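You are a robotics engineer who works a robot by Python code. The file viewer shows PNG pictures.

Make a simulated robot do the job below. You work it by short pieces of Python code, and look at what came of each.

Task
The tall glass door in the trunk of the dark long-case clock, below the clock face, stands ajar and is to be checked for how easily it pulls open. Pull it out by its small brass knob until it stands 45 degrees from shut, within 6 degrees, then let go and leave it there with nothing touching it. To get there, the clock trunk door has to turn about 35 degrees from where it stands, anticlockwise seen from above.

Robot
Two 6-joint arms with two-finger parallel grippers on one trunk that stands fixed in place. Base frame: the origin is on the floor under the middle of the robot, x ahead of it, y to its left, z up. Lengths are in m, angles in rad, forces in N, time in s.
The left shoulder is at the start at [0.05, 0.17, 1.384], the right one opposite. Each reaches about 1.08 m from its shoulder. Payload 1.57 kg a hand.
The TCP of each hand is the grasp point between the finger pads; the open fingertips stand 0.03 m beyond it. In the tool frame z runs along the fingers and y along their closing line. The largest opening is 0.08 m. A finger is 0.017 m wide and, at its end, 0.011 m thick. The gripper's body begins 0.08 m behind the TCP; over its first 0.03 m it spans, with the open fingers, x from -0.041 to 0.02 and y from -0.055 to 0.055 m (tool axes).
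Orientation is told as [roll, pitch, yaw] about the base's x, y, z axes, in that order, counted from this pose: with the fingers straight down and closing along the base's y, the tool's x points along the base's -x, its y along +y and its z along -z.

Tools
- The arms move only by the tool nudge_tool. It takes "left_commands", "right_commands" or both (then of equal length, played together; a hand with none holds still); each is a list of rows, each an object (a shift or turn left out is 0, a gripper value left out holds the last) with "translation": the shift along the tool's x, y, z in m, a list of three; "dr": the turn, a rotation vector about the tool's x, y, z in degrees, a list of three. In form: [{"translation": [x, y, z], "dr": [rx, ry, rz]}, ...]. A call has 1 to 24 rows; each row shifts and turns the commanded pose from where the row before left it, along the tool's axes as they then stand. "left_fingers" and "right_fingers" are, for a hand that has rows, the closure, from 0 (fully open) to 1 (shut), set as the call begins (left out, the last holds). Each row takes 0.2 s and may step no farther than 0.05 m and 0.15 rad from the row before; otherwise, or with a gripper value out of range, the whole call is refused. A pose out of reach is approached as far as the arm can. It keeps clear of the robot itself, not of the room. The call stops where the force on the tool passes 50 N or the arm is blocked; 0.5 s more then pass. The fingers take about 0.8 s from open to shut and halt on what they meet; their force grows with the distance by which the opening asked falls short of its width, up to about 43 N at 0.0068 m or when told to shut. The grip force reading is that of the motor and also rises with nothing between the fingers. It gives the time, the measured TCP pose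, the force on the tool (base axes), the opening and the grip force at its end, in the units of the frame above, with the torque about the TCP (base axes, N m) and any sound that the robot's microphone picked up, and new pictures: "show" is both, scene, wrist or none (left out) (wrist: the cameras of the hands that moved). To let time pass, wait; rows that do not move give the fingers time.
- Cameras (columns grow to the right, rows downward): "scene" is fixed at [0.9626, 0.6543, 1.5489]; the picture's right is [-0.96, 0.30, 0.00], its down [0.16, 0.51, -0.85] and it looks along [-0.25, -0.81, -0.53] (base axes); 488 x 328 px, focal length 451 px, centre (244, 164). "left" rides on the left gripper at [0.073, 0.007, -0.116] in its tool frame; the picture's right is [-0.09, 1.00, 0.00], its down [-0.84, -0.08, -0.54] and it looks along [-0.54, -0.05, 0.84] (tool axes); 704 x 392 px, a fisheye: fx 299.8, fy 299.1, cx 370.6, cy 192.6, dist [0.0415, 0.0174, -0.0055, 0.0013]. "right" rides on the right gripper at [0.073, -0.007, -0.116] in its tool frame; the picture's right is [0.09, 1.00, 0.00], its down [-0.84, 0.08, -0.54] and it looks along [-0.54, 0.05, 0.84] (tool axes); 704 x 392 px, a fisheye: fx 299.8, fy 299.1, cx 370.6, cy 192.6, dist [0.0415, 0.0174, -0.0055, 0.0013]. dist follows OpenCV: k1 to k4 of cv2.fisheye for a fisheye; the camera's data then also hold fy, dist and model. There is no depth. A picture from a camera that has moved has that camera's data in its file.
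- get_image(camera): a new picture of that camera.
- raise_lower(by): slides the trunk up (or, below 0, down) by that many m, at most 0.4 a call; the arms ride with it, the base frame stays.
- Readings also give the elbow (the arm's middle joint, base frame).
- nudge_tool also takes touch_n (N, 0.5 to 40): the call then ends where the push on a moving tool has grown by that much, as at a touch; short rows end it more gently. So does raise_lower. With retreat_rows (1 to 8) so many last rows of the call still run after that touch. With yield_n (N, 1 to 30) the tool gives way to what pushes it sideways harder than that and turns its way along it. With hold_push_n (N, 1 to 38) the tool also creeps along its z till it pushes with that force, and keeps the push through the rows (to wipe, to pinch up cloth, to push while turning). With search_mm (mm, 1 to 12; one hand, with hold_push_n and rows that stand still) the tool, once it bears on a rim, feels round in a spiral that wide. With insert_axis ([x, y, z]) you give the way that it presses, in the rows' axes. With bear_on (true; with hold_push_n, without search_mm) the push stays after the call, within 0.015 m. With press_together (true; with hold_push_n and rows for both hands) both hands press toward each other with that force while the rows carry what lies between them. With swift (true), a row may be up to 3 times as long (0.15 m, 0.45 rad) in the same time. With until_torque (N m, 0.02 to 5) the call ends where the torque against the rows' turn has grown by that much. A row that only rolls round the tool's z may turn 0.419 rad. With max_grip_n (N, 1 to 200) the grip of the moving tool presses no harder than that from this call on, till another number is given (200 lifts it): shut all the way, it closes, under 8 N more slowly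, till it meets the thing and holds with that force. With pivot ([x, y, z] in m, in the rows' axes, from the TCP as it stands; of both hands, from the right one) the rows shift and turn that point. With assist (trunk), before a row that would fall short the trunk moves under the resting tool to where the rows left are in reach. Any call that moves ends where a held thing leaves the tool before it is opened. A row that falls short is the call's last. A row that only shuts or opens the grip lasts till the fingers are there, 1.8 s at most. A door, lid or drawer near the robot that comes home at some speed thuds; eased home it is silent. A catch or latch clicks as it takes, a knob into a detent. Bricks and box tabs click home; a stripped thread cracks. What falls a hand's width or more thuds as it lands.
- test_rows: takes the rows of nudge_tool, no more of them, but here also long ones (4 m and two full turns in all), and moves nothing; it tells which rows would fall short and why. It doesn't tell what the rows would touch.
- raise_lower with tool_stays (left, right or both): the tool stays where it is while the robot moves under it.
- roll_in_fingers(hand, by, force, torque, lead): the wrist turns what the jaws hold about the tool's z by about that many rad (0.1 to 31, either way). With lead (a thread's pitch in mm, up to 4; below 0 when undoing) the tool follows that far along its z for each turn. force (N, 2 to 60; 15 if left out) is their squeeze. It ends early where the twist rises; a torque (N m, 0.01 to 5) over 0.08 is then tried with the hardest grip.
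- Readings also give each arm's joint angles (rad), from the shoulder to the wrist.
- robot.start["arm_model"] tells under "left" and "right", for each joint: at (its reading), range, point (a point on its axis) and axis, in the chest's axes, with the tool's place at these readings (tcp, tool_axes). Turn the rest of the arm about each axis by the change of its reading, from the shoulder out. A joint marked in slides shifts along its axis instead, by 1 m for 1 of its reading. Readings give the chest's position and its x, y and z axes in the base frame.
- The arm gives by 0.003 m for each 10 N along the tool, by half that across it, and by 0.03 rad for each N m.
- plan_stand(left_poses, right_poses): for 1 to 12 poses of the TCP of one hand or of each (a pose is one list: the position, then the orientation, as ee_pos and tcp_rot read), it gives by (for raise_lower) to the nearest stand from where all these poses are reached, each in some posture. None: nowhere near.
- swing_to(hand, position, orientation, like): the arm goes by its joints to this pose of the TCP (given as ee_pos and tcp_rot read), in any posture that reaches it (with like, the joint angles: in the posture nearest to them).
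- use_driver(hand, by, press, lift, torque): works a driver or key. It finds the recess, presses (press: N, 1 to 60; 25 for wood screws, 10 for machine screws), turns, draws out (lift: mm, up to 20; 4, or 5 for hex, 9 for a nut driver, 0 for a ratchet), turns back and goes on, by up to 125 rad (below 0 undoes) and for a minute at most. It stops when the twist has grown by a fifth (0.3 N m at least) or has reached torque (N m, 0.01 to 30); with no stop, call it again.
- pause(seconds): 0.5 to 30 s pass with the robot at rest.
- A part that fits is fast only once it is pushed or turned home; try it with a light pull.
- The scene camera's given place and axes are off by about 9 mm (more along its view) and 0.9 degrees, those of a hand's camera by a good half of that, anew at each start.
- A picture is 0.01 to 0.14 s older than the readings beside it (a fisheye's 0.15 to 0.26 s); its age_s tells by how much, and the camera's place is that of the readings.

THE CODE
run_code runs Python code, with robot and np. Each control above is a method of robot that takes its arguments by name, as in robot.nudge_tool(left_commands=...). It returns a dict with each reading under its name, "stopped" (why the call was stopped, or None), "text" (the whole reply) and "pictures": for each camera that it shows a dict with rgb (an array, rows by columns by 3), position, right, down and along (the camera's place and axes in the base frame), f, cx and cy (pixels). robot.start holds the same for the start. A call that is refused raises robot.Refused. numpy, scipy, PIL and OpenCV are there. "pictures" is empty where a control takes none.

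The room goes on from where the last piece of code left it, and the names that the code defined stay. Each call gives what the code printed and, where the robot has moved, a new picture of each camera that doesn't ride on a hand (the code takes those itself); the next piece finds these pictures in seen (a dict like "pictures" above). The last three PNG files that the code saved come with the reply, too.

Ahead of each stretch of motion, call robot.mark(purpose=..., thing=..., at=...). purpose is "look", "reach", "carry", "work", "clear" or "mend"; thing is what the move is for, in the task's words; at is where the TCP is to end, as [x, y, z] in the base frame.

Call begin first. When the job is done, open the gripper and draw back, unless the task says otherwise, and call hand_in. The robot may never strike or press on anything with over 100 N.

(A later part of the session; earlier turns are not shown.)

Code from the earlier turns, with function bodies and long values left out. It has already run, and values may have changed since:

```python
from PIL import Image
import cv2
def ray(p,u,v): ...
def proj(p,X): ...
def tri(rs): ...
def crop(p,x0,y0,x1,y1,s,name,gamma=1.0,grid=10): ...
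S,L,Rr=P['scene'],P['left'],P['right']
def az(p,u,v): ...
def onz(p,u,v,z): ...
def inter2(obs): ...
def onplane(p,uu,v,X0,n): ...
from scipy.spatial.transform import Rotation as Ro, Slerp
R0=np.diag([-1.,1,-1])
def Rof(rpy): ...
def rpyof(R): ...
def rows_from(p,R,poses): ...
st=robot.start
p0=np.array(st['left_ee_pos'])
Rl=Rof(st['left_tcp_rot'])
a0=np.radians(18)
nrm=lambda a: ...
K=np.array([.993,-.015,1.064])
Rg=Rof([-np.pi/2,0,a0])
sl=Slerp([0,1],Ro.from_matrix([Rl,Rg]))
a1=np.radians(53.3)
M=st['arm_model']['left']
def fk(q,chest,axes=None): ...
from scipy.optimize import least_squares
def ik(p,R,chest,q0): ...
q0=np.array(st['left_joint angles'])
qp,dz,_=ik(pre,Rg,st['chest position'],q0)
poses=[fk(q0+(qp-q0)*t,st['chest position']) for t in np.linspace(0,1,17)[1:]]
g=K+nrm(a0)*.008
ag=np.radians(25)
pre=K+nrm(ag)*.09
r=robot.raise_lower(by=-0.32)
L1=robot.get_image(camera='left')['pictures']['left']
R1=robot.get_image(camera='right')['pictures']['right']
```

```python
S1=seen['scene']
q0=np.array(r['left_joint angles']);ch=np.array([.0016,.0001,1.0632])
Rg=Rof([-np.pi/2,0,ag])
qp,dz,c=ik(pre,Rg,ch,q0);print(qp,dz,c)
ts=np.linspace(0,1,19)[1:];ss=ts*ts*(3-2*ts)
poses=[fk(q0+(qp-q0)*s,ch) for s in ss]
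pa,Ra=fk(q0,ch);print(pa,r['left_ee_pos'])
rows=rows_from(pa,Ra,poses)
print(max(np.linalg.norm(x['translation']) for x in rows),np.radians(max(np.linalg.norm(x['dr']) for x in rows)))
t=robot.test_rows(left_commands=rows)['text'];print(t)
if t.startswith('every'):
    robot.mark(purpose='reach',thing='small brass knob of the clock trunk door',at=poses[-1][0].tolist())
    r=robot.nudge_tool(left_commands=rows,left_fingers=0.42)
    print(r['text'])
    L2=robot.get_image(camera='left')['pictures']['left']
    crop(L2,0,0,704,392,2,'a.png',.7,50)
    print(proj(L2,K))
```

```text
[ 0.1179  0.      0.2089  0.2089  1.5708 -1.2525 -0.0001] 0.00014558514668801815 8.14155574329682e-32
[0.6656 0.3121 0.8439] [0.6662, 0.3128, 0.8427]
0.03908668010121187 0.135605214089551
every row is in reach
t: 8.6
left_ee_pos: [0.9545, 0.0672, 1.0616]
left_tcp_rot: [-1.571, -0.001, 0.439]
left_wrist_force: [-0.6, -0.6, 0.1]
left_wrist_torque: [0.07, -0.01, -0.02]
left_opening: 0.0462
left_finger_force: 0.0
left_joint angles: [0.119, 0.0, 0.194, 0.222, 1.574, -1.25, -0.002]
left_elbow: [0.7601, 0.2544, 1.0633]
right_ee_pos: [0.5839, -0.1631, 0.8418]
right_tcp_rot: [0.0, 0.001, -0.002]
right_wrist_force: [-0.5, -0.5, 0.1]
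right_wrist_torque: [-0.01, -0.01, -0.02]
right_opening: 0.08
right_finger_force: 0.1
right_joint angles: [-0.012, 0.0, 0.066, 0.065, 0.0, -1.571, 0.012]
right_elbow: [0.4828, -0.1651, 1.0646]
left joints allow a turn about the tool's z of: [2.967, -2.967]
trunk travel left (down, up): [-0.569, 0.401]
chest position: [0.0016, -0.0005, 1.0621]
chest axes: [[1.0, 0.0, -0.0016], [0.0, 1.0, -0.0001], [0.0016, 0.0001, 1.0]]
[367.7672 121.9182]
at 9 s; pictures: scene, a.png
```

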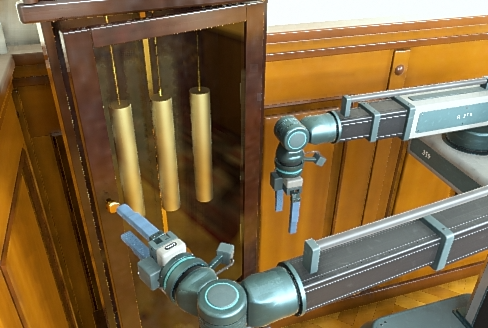

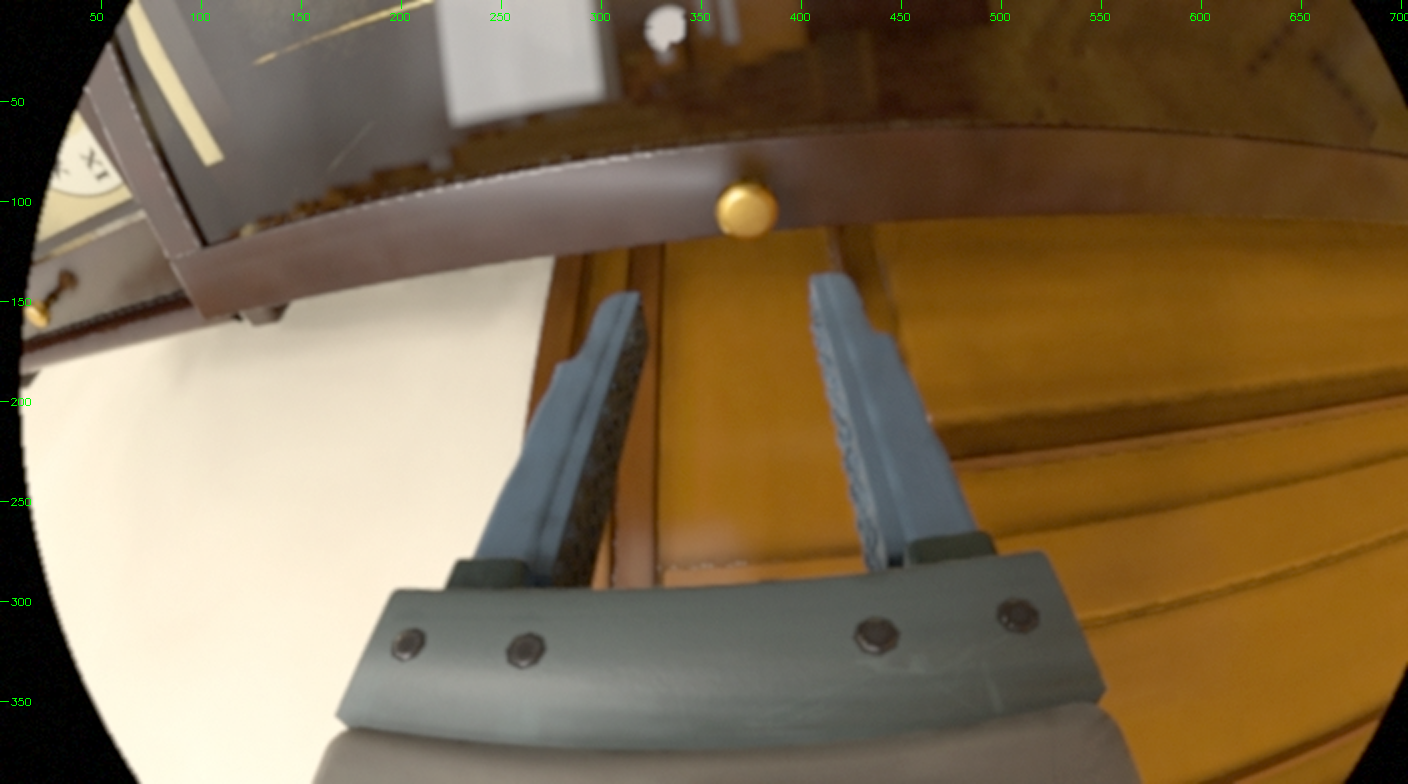

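```python
S2=seen['scene'];r2=r
print({k:v for k,v in L2.items() if k!='rgb'})
print(tri([ray(S,114,208),ray(L2,373,104.5)]))
crop(L2,290,55,450,195,7,'a.png',.7)
crop(S2,95,185,205,295,9,'b.png',.7)
crop(L2,10,20,170,190,6,'c.png',.7)
def toolpt(r,hand,v): return np.array(r[hand+'_ee_pos'])+Rof(r[hand+'_tcp_rot'])@np.array(v)
for sy in (-1,1):
    for sx in (-1,1):
        X=toolpt(r2,'left',[sx*.0085,sy*.0231,.03]);print(sx,sy,proj(L2,X),proj(S2,X))
```

```text
{'position': array([0.8404, 0.1407, 1.0551]), 'right': array([ 0.0843,  0.0388, -0.9956]), 'down': array([0.5258, 0.8471, 0.0776]), 'along': array([ 0.8464, -0.5301,  0.0511]), 'f': 299.8, 'cx': 370.6, 'cy': 192.6, 'fy': 299.1, 'dist': array([ 0.0415,  0.0174, -0.0055,  0.0013]), 'model': 'fisheye', 'age_s': 0.2}
(array([ 0.9925, -0.0289,  1.0571]), [0.0034669039288466883, 0.0034669039288467303])
-1 -1 [331.4551 176.2374] [126.2243 216.6917]
1 -1 [326.5205 148.7686] [135.3287 212.3493]
-1 1 [414.1632 169.6326] [129.984  238.1689]
1 1 [413.4661 141.4567] [138.7522 233.6935]
at 9 s; pictures: a.png, b.png, c.png
```

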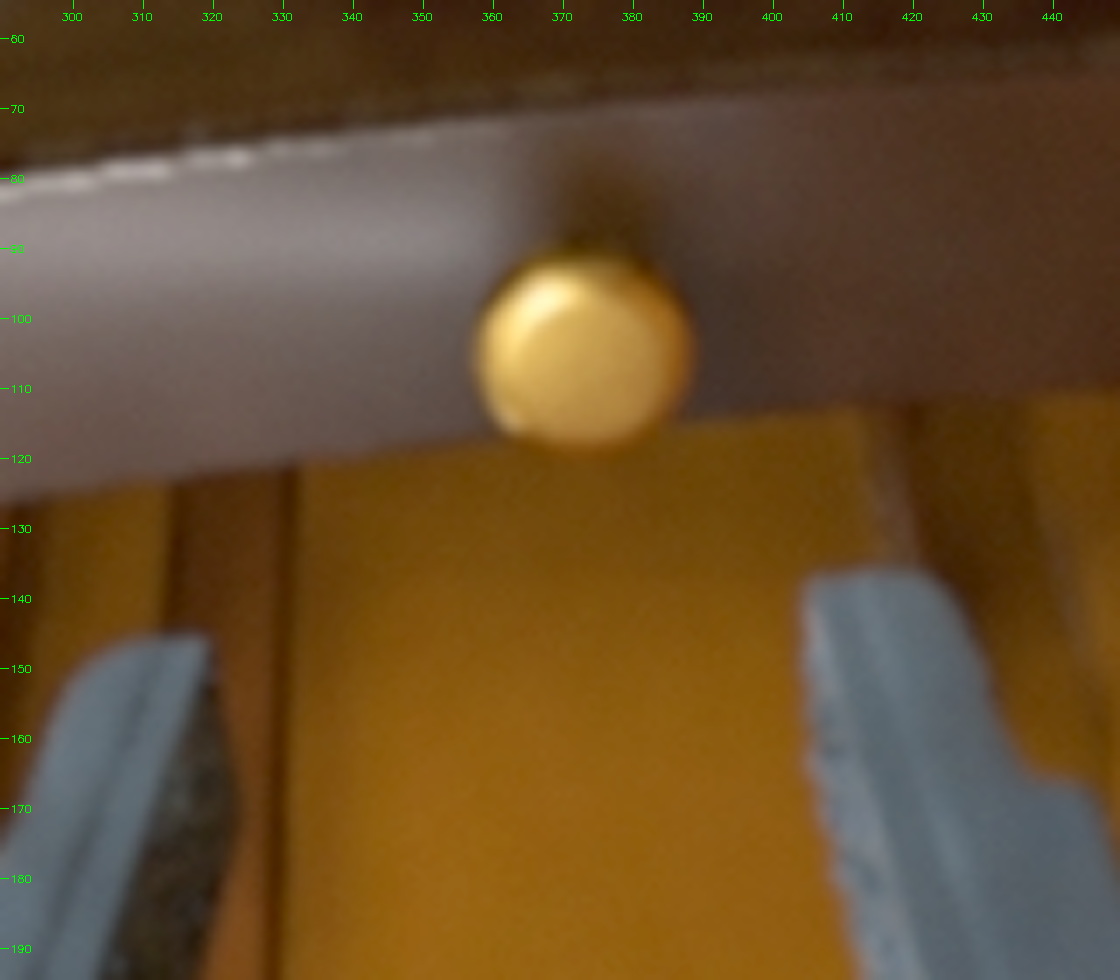

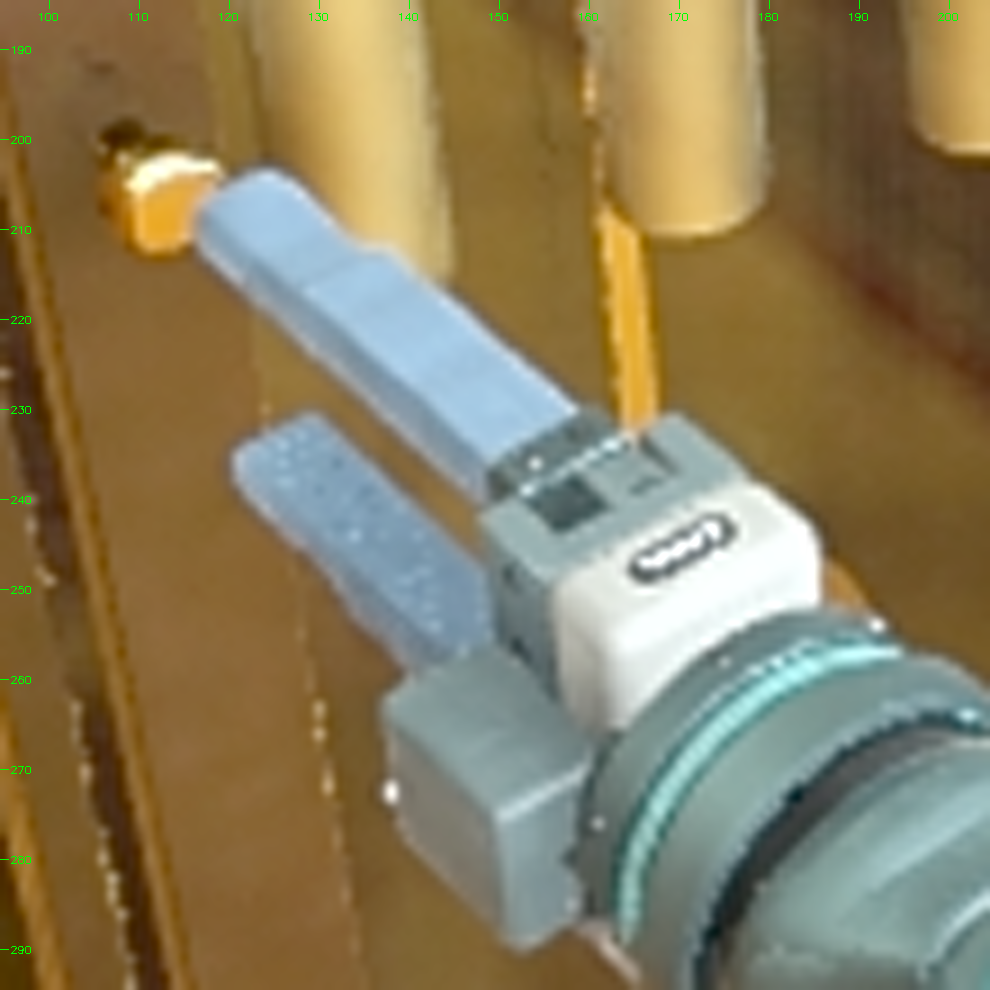

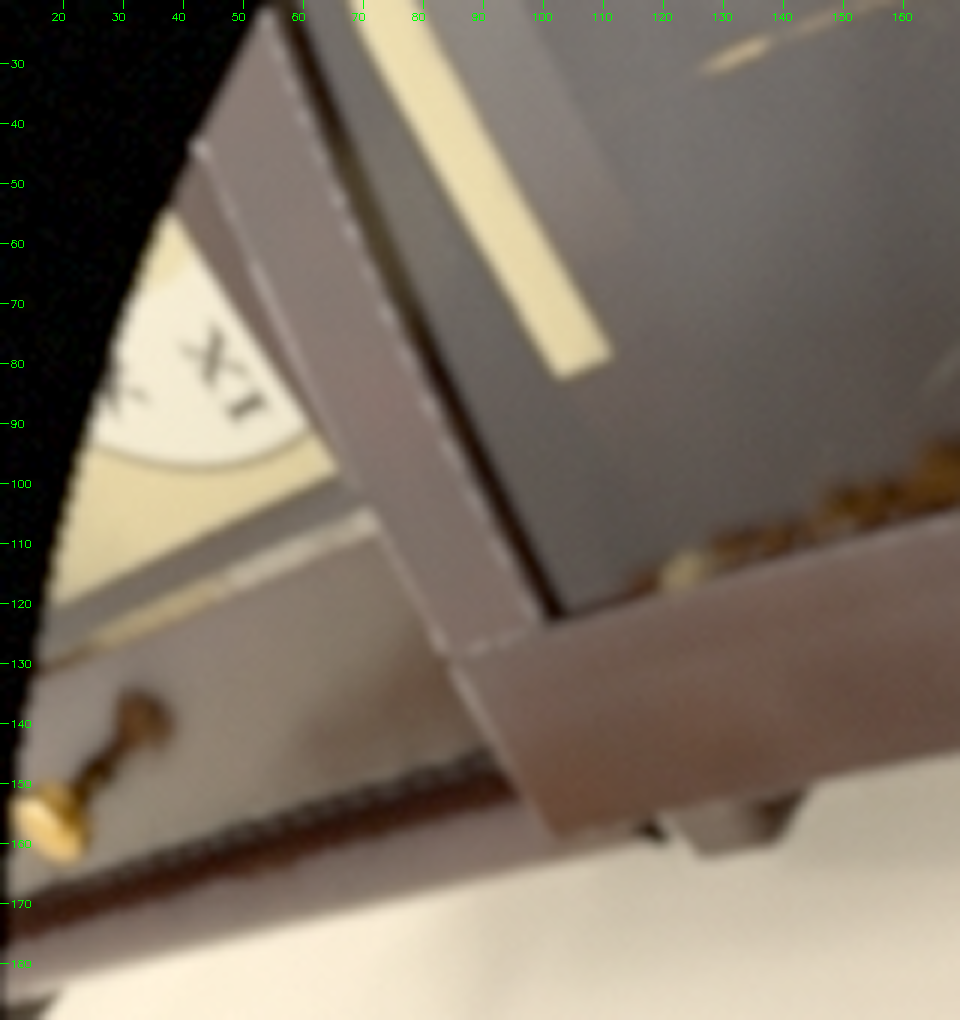

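```python
def tile(items,name,half=15,s=10,gamma=.7,cols=4):
    T=[]
    for p,u,v,lab in items:
        Mx=np.array([[s,0,s*(half-u)],[0,s,s*(half-v)]],float)
        a=((p['rgb']/255.)**gamma*255).astype(np.uint8)
        t=cv2.warpAffine(a,Mx,(2*half*s,2*half*s),flags=cv2.INTER_CUBIC)
        c=half*s
        for k in range(-half+5,half,5):
            for m in range(-half+5,half,5):
                cv2.circle(t,(c+k*s,c+m*s),1,(0,255,0),-1)
        cv2.circle(t,(c,c),3,(255,0,0),1)
        cv2.putText(t,'%s %.1f %.1f'%(lab,u,v),(3,14),0,.45,(255,255,255),1)
        t[:,0]=0;t[0]=0
        T.append(t)
    while len(T)%cols:T.append(np.zeros_like(T[0]))
    Image.fromarray(np.vstack([np.hstack(T[i:i+cols]) for i in range(0,len(T),cols)])).save(name)
crop(S,345,225,435,310,11,'a.png',.7)
tile([(S,286,96,'Rfar'),(S,303,112,'Rnear'),(S2,278,210,'Rfar'),(S2,293,231,'Rnear'),
(L,291,150,'Ltip'),(L,297,174,'Ltip'),(L,436,136,'Ltip'),(L,436,161,'Ltip'),
(Rr,289,139,'Rtip'),(Rr,290,166,'Rtip'),(Rr,449,152,'Rtip'),(Rr,443,178,'Rtip'),
(S,242,326,'ibc'),(L,213,88,'ibc'),(L1,145,129,'ibc'),(S,94,47.5,'itc')],'b.png')
tile([(L,211,57,'waist'),(L1,142,83,'waist'),(Rr,377,59,'waist'),(R1,382,83,'waist'),
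(L,252,45,'plinth'),(L1,216,57,'plinth'),(Rr,375,48,'plinth'),(R1,377,58,'plinth'),
(S,169,263,'bob'),(L,161.5,166.5,'bob'),(L1,88,238.5,'bob'),(S,269,327,'waist'),
(S,119.3,104.5,'w1'),(L,74,352,'w1'),(S,63,33.5,'otc'),(L2,103,159.5,'otc')],'c.png')
for nm,rr,p,hd in [('L0',st,S,'left'),('R0',st,S,'right'),('R2',r2,S2,'right')]:
    for sy in(-1,1):
        print(nm,sy,[proj(p,toolpt(rr,hd,[sx*.0085,yy,.03])) for sx in(-1,1) for yy in ([-.04] if sy<0 else [.051])])
```

```text
L0 -1 [array([365.5302, 250.1829]), array([376.761, 247.575])]
L0 1 [array([405.6445, 301.6796]), array([418.1078, 298.2949])]
R0 -1 [array([288.3572, 102.2141]), array([295.3941, 101.2856])]
R0 1 [array([304.7579, 119.5514]), array([312.2728, 118.4719])]
R2 -1 [array([282.0707, 214.679 ]), array([288.1256, 213.4801])]
R2 1 [array([295.5453, 236.8743]), array([301.9514, 235.5109])]
at 9 s; pictures: a.png, b.png, c.png
```

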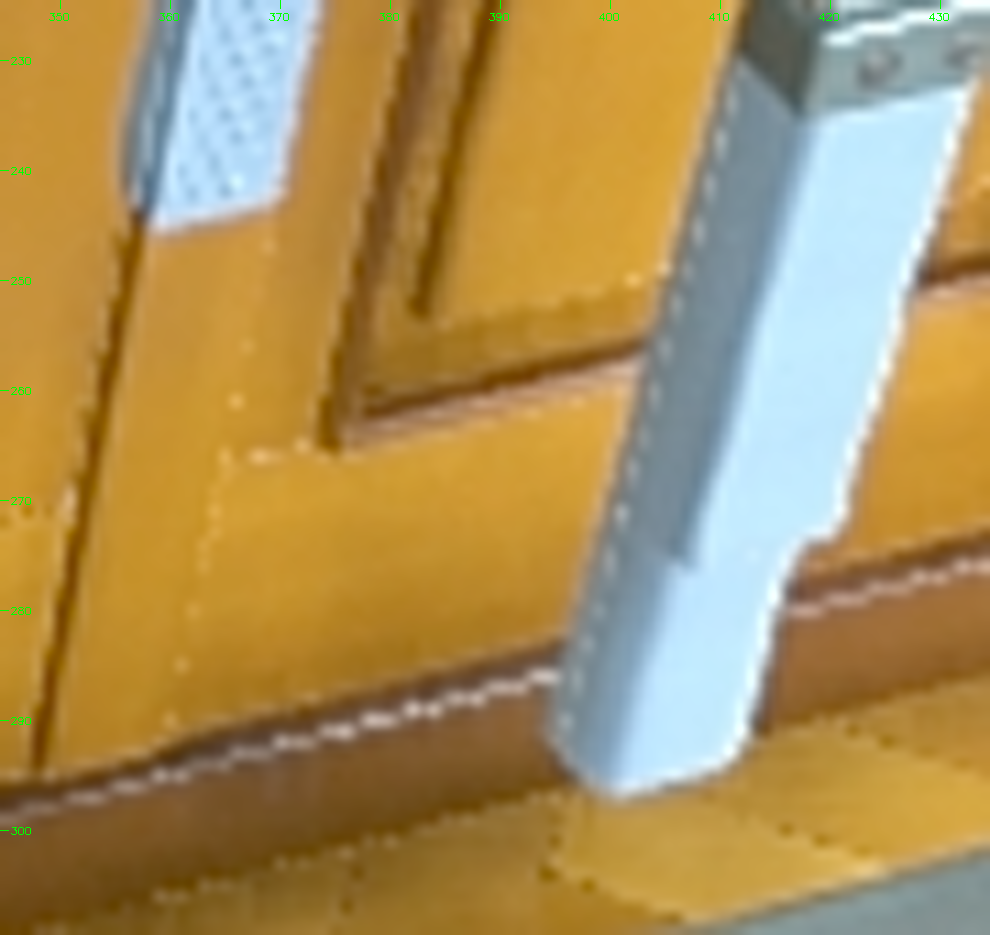

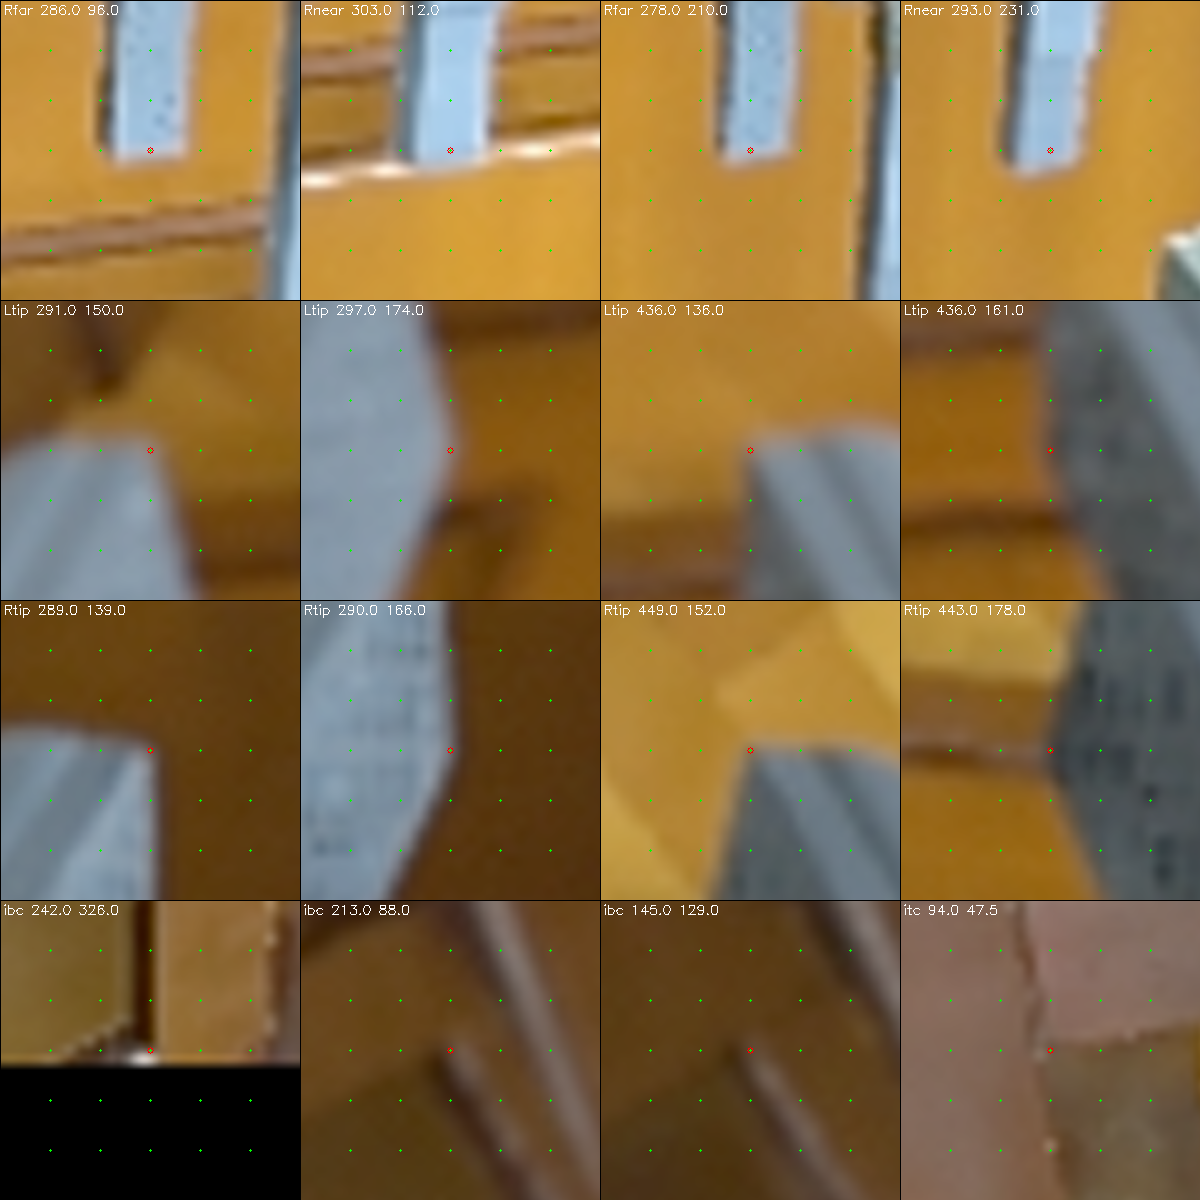

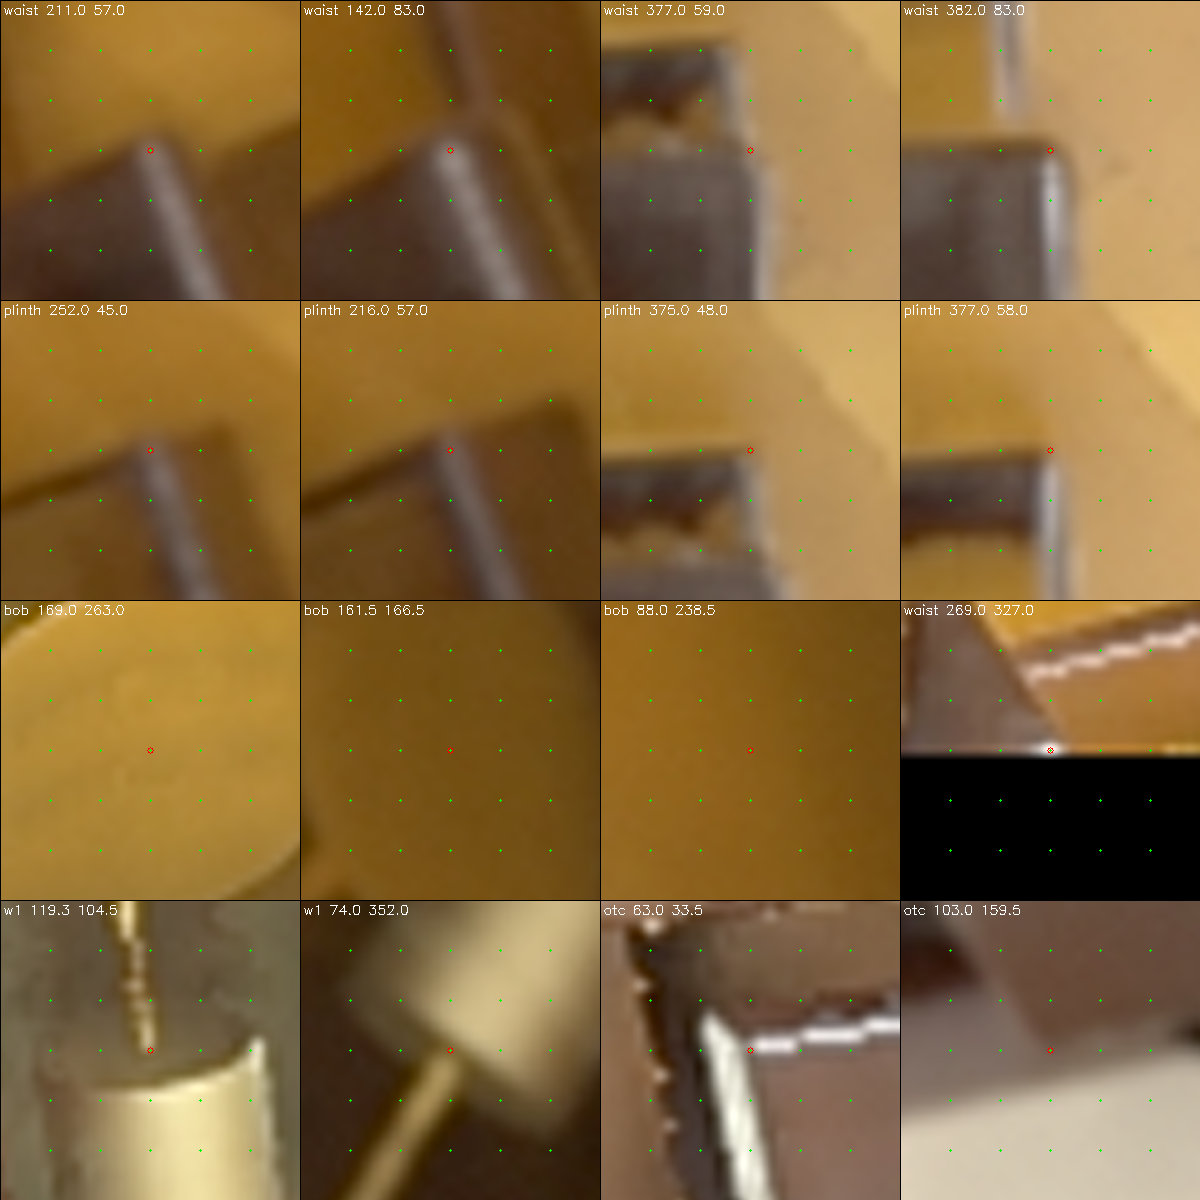

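```python
def corr(p,e):
    A=np.array([p['right'],p['down'],p['along']]).T
    B=A@Ro.from_rotvec(e[3:]).as_matrix()
    q=dict(p);q['position']=p['position']+A@e[:3];q['right'],q['down'],q['along']=B.T
    return q
CAM={'S':(S,0),'L':(L,1),'L1':(L1,1),'L2':(L2,1),'R':(Rr,2),'R1':(R1,2)}
# fingertip obs: cam, reading, hand, (x,y), pixel
FT=[('S',st,'left',(0,-.04),(364.2,244.6)),('S',st,'left',(0,.051),(405.8,295.8)),
('S',st,'right',(0,-.04),(286,97)),('S',st,'right',(0,.051),(303,113.7)),
('S',r2,'right',(0,-.04),(278.4,211)),('S',r2,'right',(0,.051),(292.6,233)),
('S',r2,'left',(0,.0231),(124.8,232.2)),('S',r2,'left',(0,-.0341),(120.7,205.2)),
('L',st,'left',(0,-.04),(294.7,161.3)),('L',st,'left',(0,.04),(435.2,148.6)),
('L2',r2,'left',(0,-.0231),(321.9,158.7)),('L2',r2,'left',(0,.0231),(404.6,151)),
('R',st,'right',(0,-.04),(290,152.7)),('R',st,'right',(0,.04),(445.8,165))]
PT={'knob':[('S',113.7,208.2),('L2',372.3,106.5)],
'ibc':[('S',242.3,326.8),('L',213,87.5),('L1',144.7,128.5)],
'itc':[('S',93.2,47.5),('L2',100.5,124.3)],
'otc':[('S',62.8,33.2),('L2',102.5,159.7)],
'waist':[('S',269.5,327.3),('L',211,57),('L1',142,83),('R',377,59.5),('R1',382.3,83.2)],
'plinth':[('L',251.7,44.5),('L1',215.5,56),('R',374.8,48.3),('R1',377,58.5)],
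'bob':[('S',169,263),('L',161.5,166.5),('L1',88,238.7)],
'w1':[('S',119.3,104.5),('L',76,349.5)]}
VL={'hinge':[('S',262,60),('S',256,238),('S',254,310),('R',394,337),('R',383,200),('L',100,131),('L',40,167),('L',160,95)],
'free':[('S',63,34),('S',94,181),('S',104,237),('R',419,339),('R',401,205),('L2',300,124.7),('L2',345,119),('L2',400,113.7),('L2',440,110.8),('L2',160,147)],
'stile':[('S',115,177),('S',125,237),('S',132.5,280),('S',103,106),('L2',300,80),('L2',322,77),('L2',150,109.5)],
'corner':[('S',265,60),('S',260,230),('R',358.5,300),('R',361,210),('L',60,142),('L',140,96)]}
def BA():
    names=list(PT);vn=list(VL)
    x0=np.r_[np.zeros(19),np.concatenate([tri([ray(CAM[c][0],u,v) for c,u,v in PT[k]])[0] for k in names]),np.concatenate([inter2([(CAM[c][0],u,v) for c,u,v in VL[k]])[0] for k in vn])]
    def un(x):
        E=x[:18].reshape(3,6);C={k:corr(p,E[i]) for k,(p,i) in CAM.items()}
        X=dict(zip(names,x[19:19+3*len(names)].reshape(-1,3)));V=dict(zip(vn,x[19+3*len(names):].reshape(-1,2)))
        return E,C,X,V
    def res(x):
        E,C,X,V=un(x);o=[]
        o+=list(E[0]/[.005,.005,.009,.009,.009,.009]);o+=list((E[1:]/[.003,.003,.005,.006,.006,.006]).ravel());o.append(x[18]/.001)
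        for c,rr,hd,xy,px in FT:o+=list((proj(C[c],toolpt(rr,hd,[*xy,.03+x[18]]))-px)/.7)
        for k in names:
            for c,u,v in PT[k]:o+=list((proj(C[c],X[k])-[u,v])/.7)
        for k in vn:
            for c,u,v in VL[k]:
                oo,d=ray(C[c],u,v);w=V[k]-oo[:2];w=w/np.linalg.norm(w);o.append((d[0]*w[1]-d[1]*w[0])*C[c]['f']/1.0)
        return np.array(o)
    s=least_squares(res,x0,loss='soft_l1',x_scale=.01)
    E,C,X,V=un(s.x);sd=np.sqrt(np.diag(np.linalg.inv(s.jac.T@s.jac)))
    print(E,s.x[18]);print(np.round(s.fun,1))
    for i,k in enumerate(names):print(k,X[k],sd[19+3*i:22+3*i])
    for k in vn:print(k,V[k])
    return E,C,X,V
E,C,X,V=BA()
d=V['free']-V['hinge'];ad=np.arctan2(d[1],d[0]);print(np.linalg.norm(d),np.degrees(ad))
ud=np.array([np.cos(ad),np.sin(ad),0]);F=np.r_[V['free'],0]
print('knob face: along',(X['knob']-F)@ud,'out',(X['knob']-F)@nrm(ad),'stile',np.linalg.norm(V['free']-V['stile']))
print('knob in tool',Rof(r2['left_tcp_rot']).T@(X['knob']-r2['left_ee_pos']))
o,d1=ray(C['L2'],357.5,105.5);o,d2=ray(C['L2'],388.5,103);print('diam',np.linalg.norm(d1-d2)*(np.linalg.norm(X['knob']-o)+.004))
```

```text
[[ 0.0045  0.0053  0.0107 -0.0034  0.0104 -0.0032]
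 [ 0.004   0.0035 -0.0053  0.0034  0.0011  0.0093]
 [ 0.0012 -0.0002  0.0142  0.0036  0.0047  0.0017]] -0.0008521285168887172
[ 0.9  1.1  1.2 -0.4  1.2 -0.4  1.3  1.2 -1.1  0.6  0.2  1.5  0.4 -0.1
  2.8  0.6  0.8  0.3 -0.9  0.8 -0.2 -0.2  0.3 -0.2 -0.  -0.7  0.8  0.7
 -0.4 -0.2 -0.1  0.7  0.1 -0.2 -0.3 -0.  -0.8 -1.1 -1.8  0.8  1.5  0.1
  1.5  0.2 -0.4 -0.1  0.3  0.4 -1.8  0.3  0.3 -0.4  0.1  0.6 -0.3 -0.5
 -0.  -0.   0.  -0.  -0.  -0.2  0.1 -0.2 -0.1 -0.4  0.7  0.2 -0.4 -0.7
 -0.5  0.2 -0.9 -0.2  1.2  0.6  0.  -0.3 -0.  -0.2 -1.   0.   0.6 -0.
 -1.3  0.2 -0.4  0.5  0.1 -0.1  2.2 -1.   0.5  0.  -0.5 -0.3 -0.6  0.8
 -1.1  0.6  1.5  0.3  0.9 -0.5  0.8 -0.2 -0.4 -0.1 -0.1 -0.1  0.5  0.1
 -0.3 -0.3  0.4 -0.3 -0.4  1.7 -0.5  0.4 -0.2  0.2 -0.6  1.4]
knob [ 0.9792 -0.0131  1.0547] [0.0014 0.0019 0.0006]
ibc [ 0.7047 -0.1313  0.4852] [0.0016 0.0047 0.0056]
itc [ 0.9686 -0.0448  1.3266] [0.001  0.0015 0.0012]
otc [ 1.0058 -0.0324  1.3541] [0.0011 0.0016 0.0012]
waist [ 0.6195 -0.1383  0.44  ] [0.0016 0.0017 0.0036]
plinth [ 0.6197 -0.1385  0.0915] [0.0025 0.0029 0.0081]
bob [ 0.869  -0.3029  0.6188] [0.0019 0.0045 0.0038]
w1 [ 0.9414 -0.2092  1.1549] [0.0016 0.0044 0.0025]
hinge [ 0.6653 -0.1429]
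free [ 1.006  -0.0321]
stile [ 0.9697 -0.0435]
corner [ 0.6503 -0.1634]
0.35834642100303477 18.018556772018606
knob face: along -0.019643492698605096 out 0.026319858650724292 stile 0.038074466417733856
knob in tool [0.0118 0.0069 0.0832]
diam 0.022111392223865028
at 9 s; pictures: none, as the robot has not moved
```

```python
KH=X['knob']-nrm(ad)*.0045   # middle of knob head
def handR(yaw,tilt):
    z=np.array([np.sin(yaw)*np.cos(tilt),-np.cos(yaw)*np.cos(tilt),-np.sin(tilt)])
    x=np.array([-np.cos(yaw),-np.sin(yaw),0]);return np.array([x,np.cross(z,x),z]).T
def cur(r): return np.array(r['left_ee_pos']),Rof(r['left_tcp_rot'])
def ease(n):
    t=np.linspace(0,1,n+1)[1:];return t*t*(3-2*t)
def line(p,R,q,Q,n):
    sl=Slerp([0,1],Ro.from_matrix([R,Q]));return [(p+(q-p)*s,sl(s).as_matrix()) for s in ease(n)]
p,R=cur(r)
tilt=np.arcsin((p[2]-KH[2])/.22);Rg=handR(np.radians(20),tilt)
G=KH-Rg[:,2]*.015
G1=G-Rg[:,2]*.014
rows=rows_from(p,R,line(p,R,G1,Rg,7))
t=robot.test_rows(left_commands=rows)['text'];print(t,G,np.degrees(tilt))
if t.startswith('every'):
    robot.mark(purpose='reach',thing='small brass knob of the clock trunk door',at=G.tolist())
    r=robot.nudge_tool(left_commands=rows)
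    print(r['text']);r3=r
    L3=robot.get_image(camera='left')['pictures']['left'];S3=robot.get_image(camera='scene')['pictures']['scene']
    crop(L3,290,75,450,215,7,'a.png',.7);crop(S3,85,170,175,260,10,'b.png',.7)
    print(proj(corr(L3,E[1]),X['knob']),G1)
```

```text
every row is in reach [ 0.9755 -0.0033  1.0551] 1.8048446126956923
t: 10.5
left_ee_pos: [0.9706, 0.0103, 1.0557]
left_tcp_rot: [-1.547, 0.004, 0.347]
left_wrist_force: [0.8, 1.0, 0.1]
left_wrist_torque: [-0.06, 0.01, -0.02]
left_opening: 0.0462
left_finger_force: 0.2
left_joint angles: [0.054, 0.0, 0.208, 0.237, 1.546, -1.279, 0.009]
left_elbow: [0.7963, 0.2121, 1.0636]
right_ee_pos: [0.5839, -0.1631, 0.8418]
right_tcp_rot: [0.0, 0.001, -0.002]
right_wrist_force: [0.0, -0.5, 0.3]
right_wrist_torque: [-0.02, -0.01, -0.01]
right_opening: 0.08
right_finger_force: 0.0
right_joint angles: [-0.012, 0.0, 0.066, 0.065, 0.0, -1.571, 0.012]
right_elbow: [0.4828, -0.1651, 1.0646]
left joints allow a turn about the tool's z of: [0.0, 0.0]
trunk travel left (down, up): [-0.569, 0.401]
chest position: [0.0016, -0.0006, 1.0621]
chest axes: [[1.0, 0.0, -0.0016], [0.0, 1.0, 0.0], [0.0016, 0.0, 1.0]]
[366.1786 159.6934] [0.9707 0.0098 1.0556]
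at 10 s; pictures: scene, a.png, b.png
```

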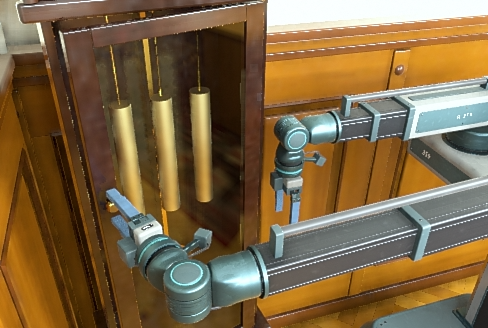

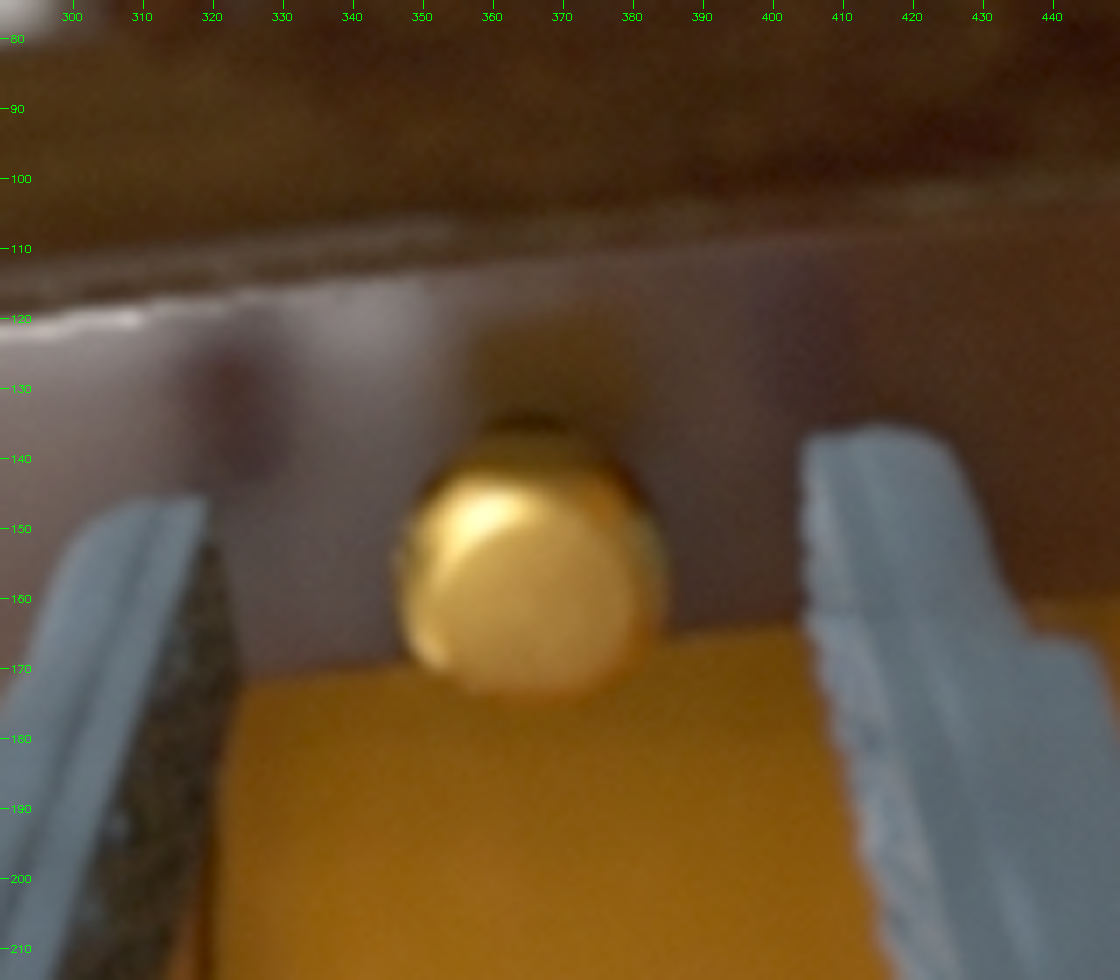

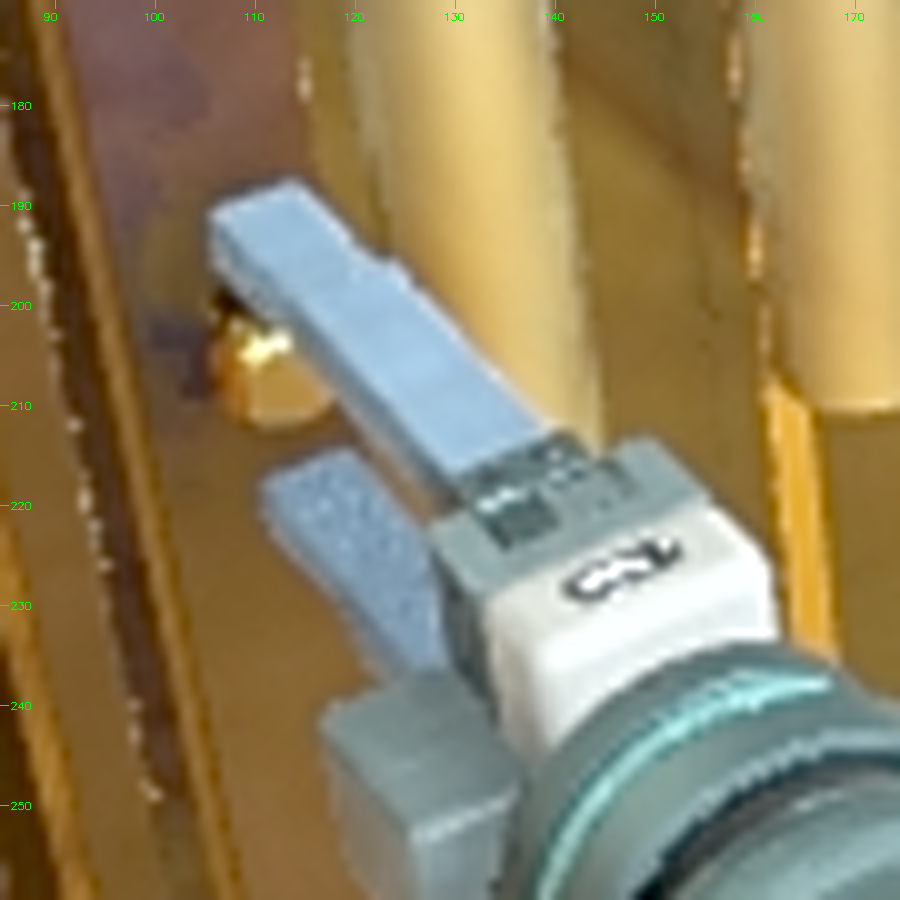

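```python
p,R=cur(r)
Rg2=Ro.from_rotvec(-R[:,0]*(.0011/.22)).as_matrix()@R
G=p+R[:,2]*.0135+R[:,1]*.0010
rows=rows_from(p,R,line(p,R,G,Rg2,3))
robot.mark(purpose='reach',thing='small brass knob of the clock trunk door',at=G.tolist())
r=robot.nudge_tool(left_commands=rows,left_fingers=0.56)
def short(r): print({k:r[k] for k in r if k in('t','stopped','left_ee_pos','left_tcp_rot','left_wrist_force','left_wrist_torque','left_opening','left_finger_force')})
short(r)
r=robot.nudge_tool(left_commands=[{'translation':[0,0,0]}]*2,left_fingers=1.0,max_grip_n=20)
print(r['text']);r4=r
L4=robot.get_image(camera='left')['pictures']['left'];S4=robot.get_image(camera='scene')['pictures']['scene']
crop(L4,290,95,450,235,7,'a.png',.7);crop(S4,85,170,175,260,10,'b.png',.7)
R4=robot.get_image(camera='right')['pictures']['right']
crop(R4,330,75,440,345,4,'c.png',.5,20)
```

```text
{'stopped': None, 't': 11.5, 'left_ee_pos': [0.9748, -0.0028, 1.0544], 'left_tcp_rot': [-1.54, 0.0, 0.346], 'left_wrist_force': [-0.1, -0.2, 0.1], 'left_wrist_torque': [-0.02, 0.0, 0.01], 'left_opening': 0.0346, 'left_finger_force': 0.1}
t: 13.0
left_ee_pos: [0.975, -0.0027, 1.0544]
left_tcp_rot: [-1.54, 0.002, 0.346]
left_wrist_force: [1.5, 0.4, 0.3]
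left_mean force: [0.12, 0.08, 0.13]
left_wrist_torque: [-0.01, -0.03, -0.02]
left_opening: 0.0218
left_finger_force: 17.2
left_joint angles: [0.04, 0.0, 0.213, 0.237, 1.539, -1.265, 0.01]
left_elbow: [0.7996, 0.201, 1.0605]
right_ee_pos: [0.5839, -0.1631, 0.8418]
right_tcp_rot: [0.0, 0.001, -0.002]
right_wrist_force: [-0.1, 1.1, 0.0]
right_mean force: [-0.03, 0.01, 0.06]
right_wrist_torque: [-0.01, -0.01, 0.01]
right_opening: 0.08
right_finger_force: 0.0
right_joint angles: [-0.012, 0.0, 0.066, 0.065, 0.0, -1.571, 0.012]
right_elbow: [0.4828, -0.1651, 1.0646]
left joints allow a turn about the tool's z of: [0.0, 0.0]
trunk travel left (down, up): [-0.569, 0.401]
chest position: [0.0017, -0.0005, 1.0621]
chest axes: [[1.0, 0.0, -0.0017], [0.0, 1.0, -0.0001], [0.0017, 0.0001, 1.0]]
at 13 s; pictures: scene, a.png, b.png, c.png
```

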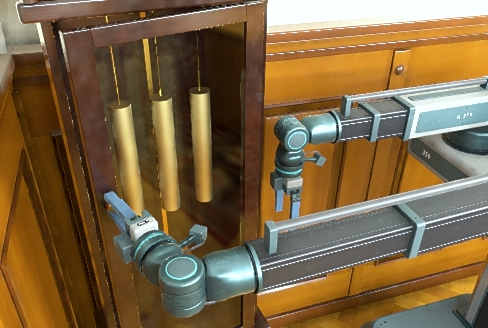

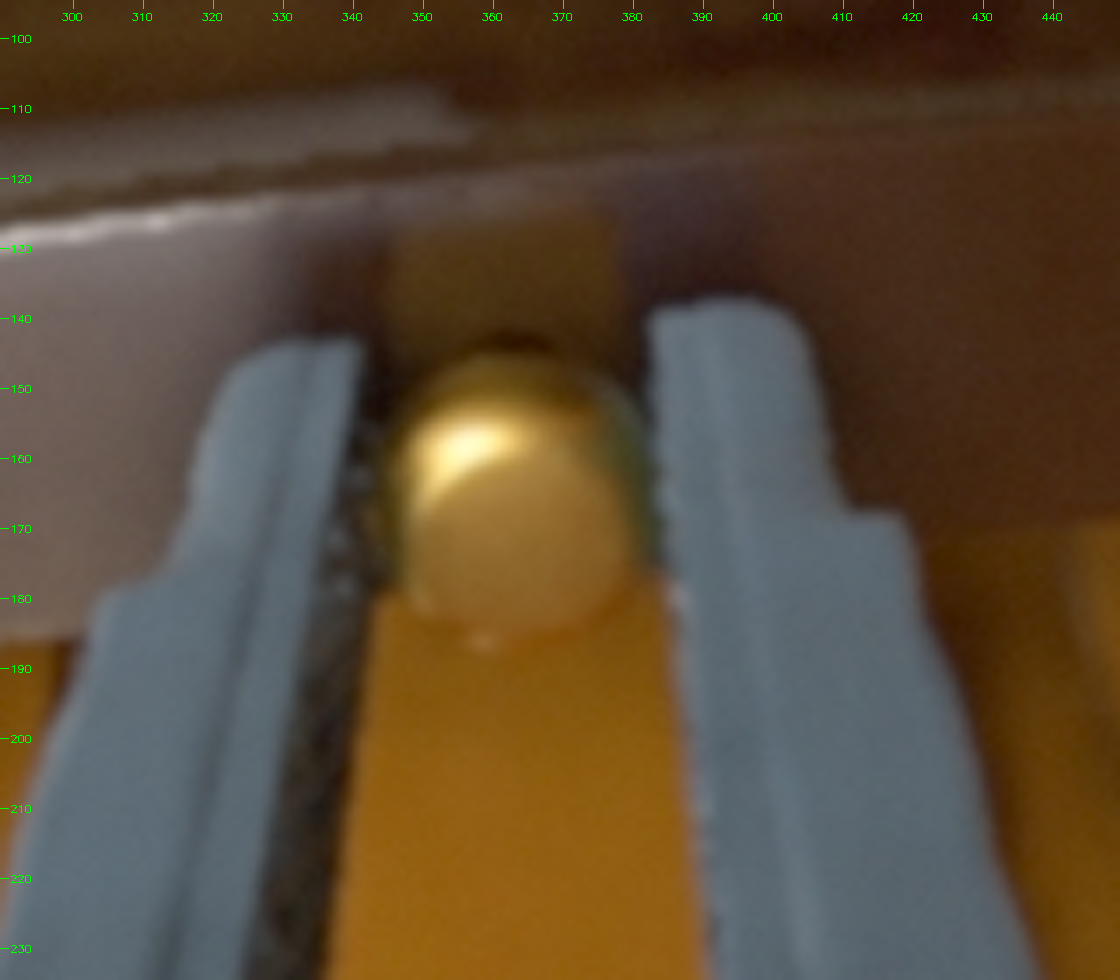

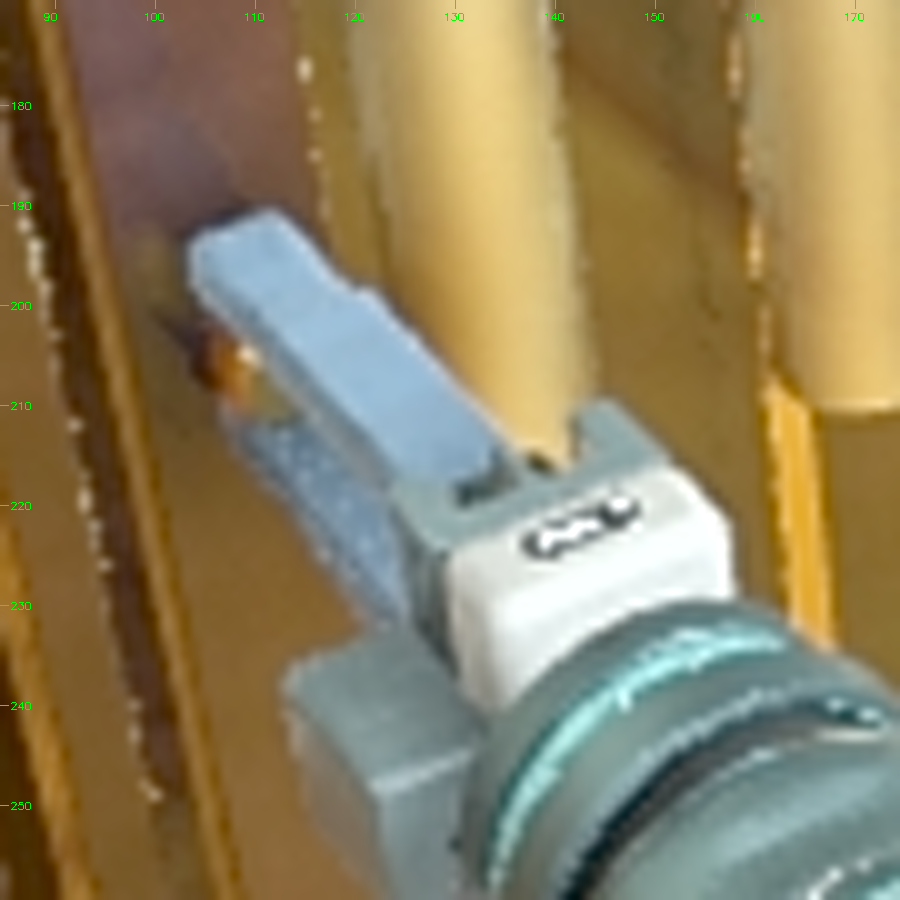

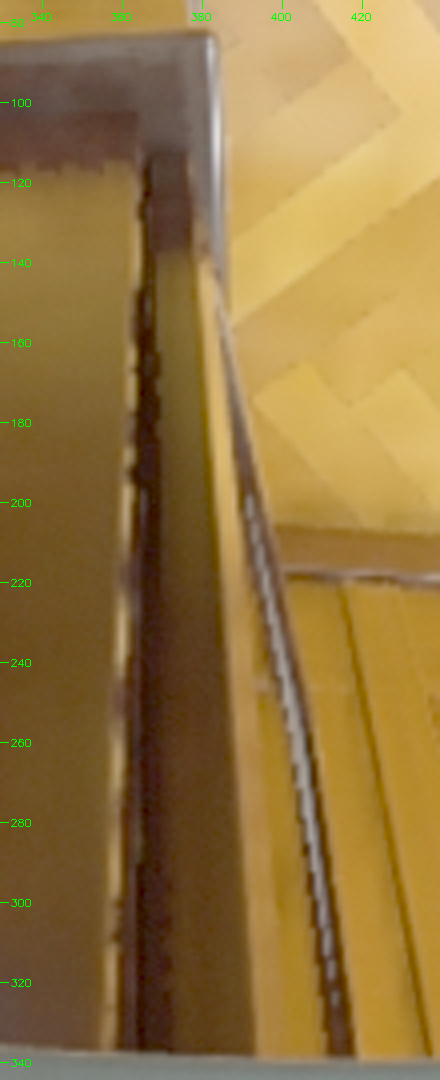

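```python
H=np.array([.6665,-.148,0])
def arc(p,R,H,ang,n,shift=np.zeros(3)):
    out=[]
    for s in ease(n):
        Q=Ro.from_rotvec([0,0,ang*s]).as_matrix();out.append((H+Q@(p+shift*min(1,3*s)-H),Q@R))
    return out
p,R=cur(r);pg,Rgr=p.copy(),R.copy()
t=robot.test_rows(left_commands=rows_from(p,R,arc(p,R,H,np.radians(35),20)))['text'];print(t)
if t.startswith('every'):
    ps=arc(p,R,H,np.radians(12),10)
    robot.mark(purpose='work',thing='clock trunk door, by its small brass knob',at=ps[-1][0].tolist())
    r=robot.nudge_tool(left_commands=rows_from(p,R,ps))
    print(r['text'],ps[-1][0]);r5=r
    L5=robot.get_image(camera='left')['pictures']['left'];S5=robot.get_image(camera='scene')['pictures']['scene']
    R5=robot.get_image(camera='right')['pictures']['right']
    crop(L5,290,95,450,235,7,'a.png',.7);crop(S5,30,0,290,120,5,'b.png',.6)
    crop(R5,330,75,480,345,4,'c.png',.5,20)
```

```text
left hand would fall short: row 14 (row 14: the arm can't take that pose from this posture; short by 0.008 m and 0.017 rad; no clear posture reaches the last pose from here; with assist the robot looks for a place from which the rows are in reach)
at 13 s; pictures: scene
```

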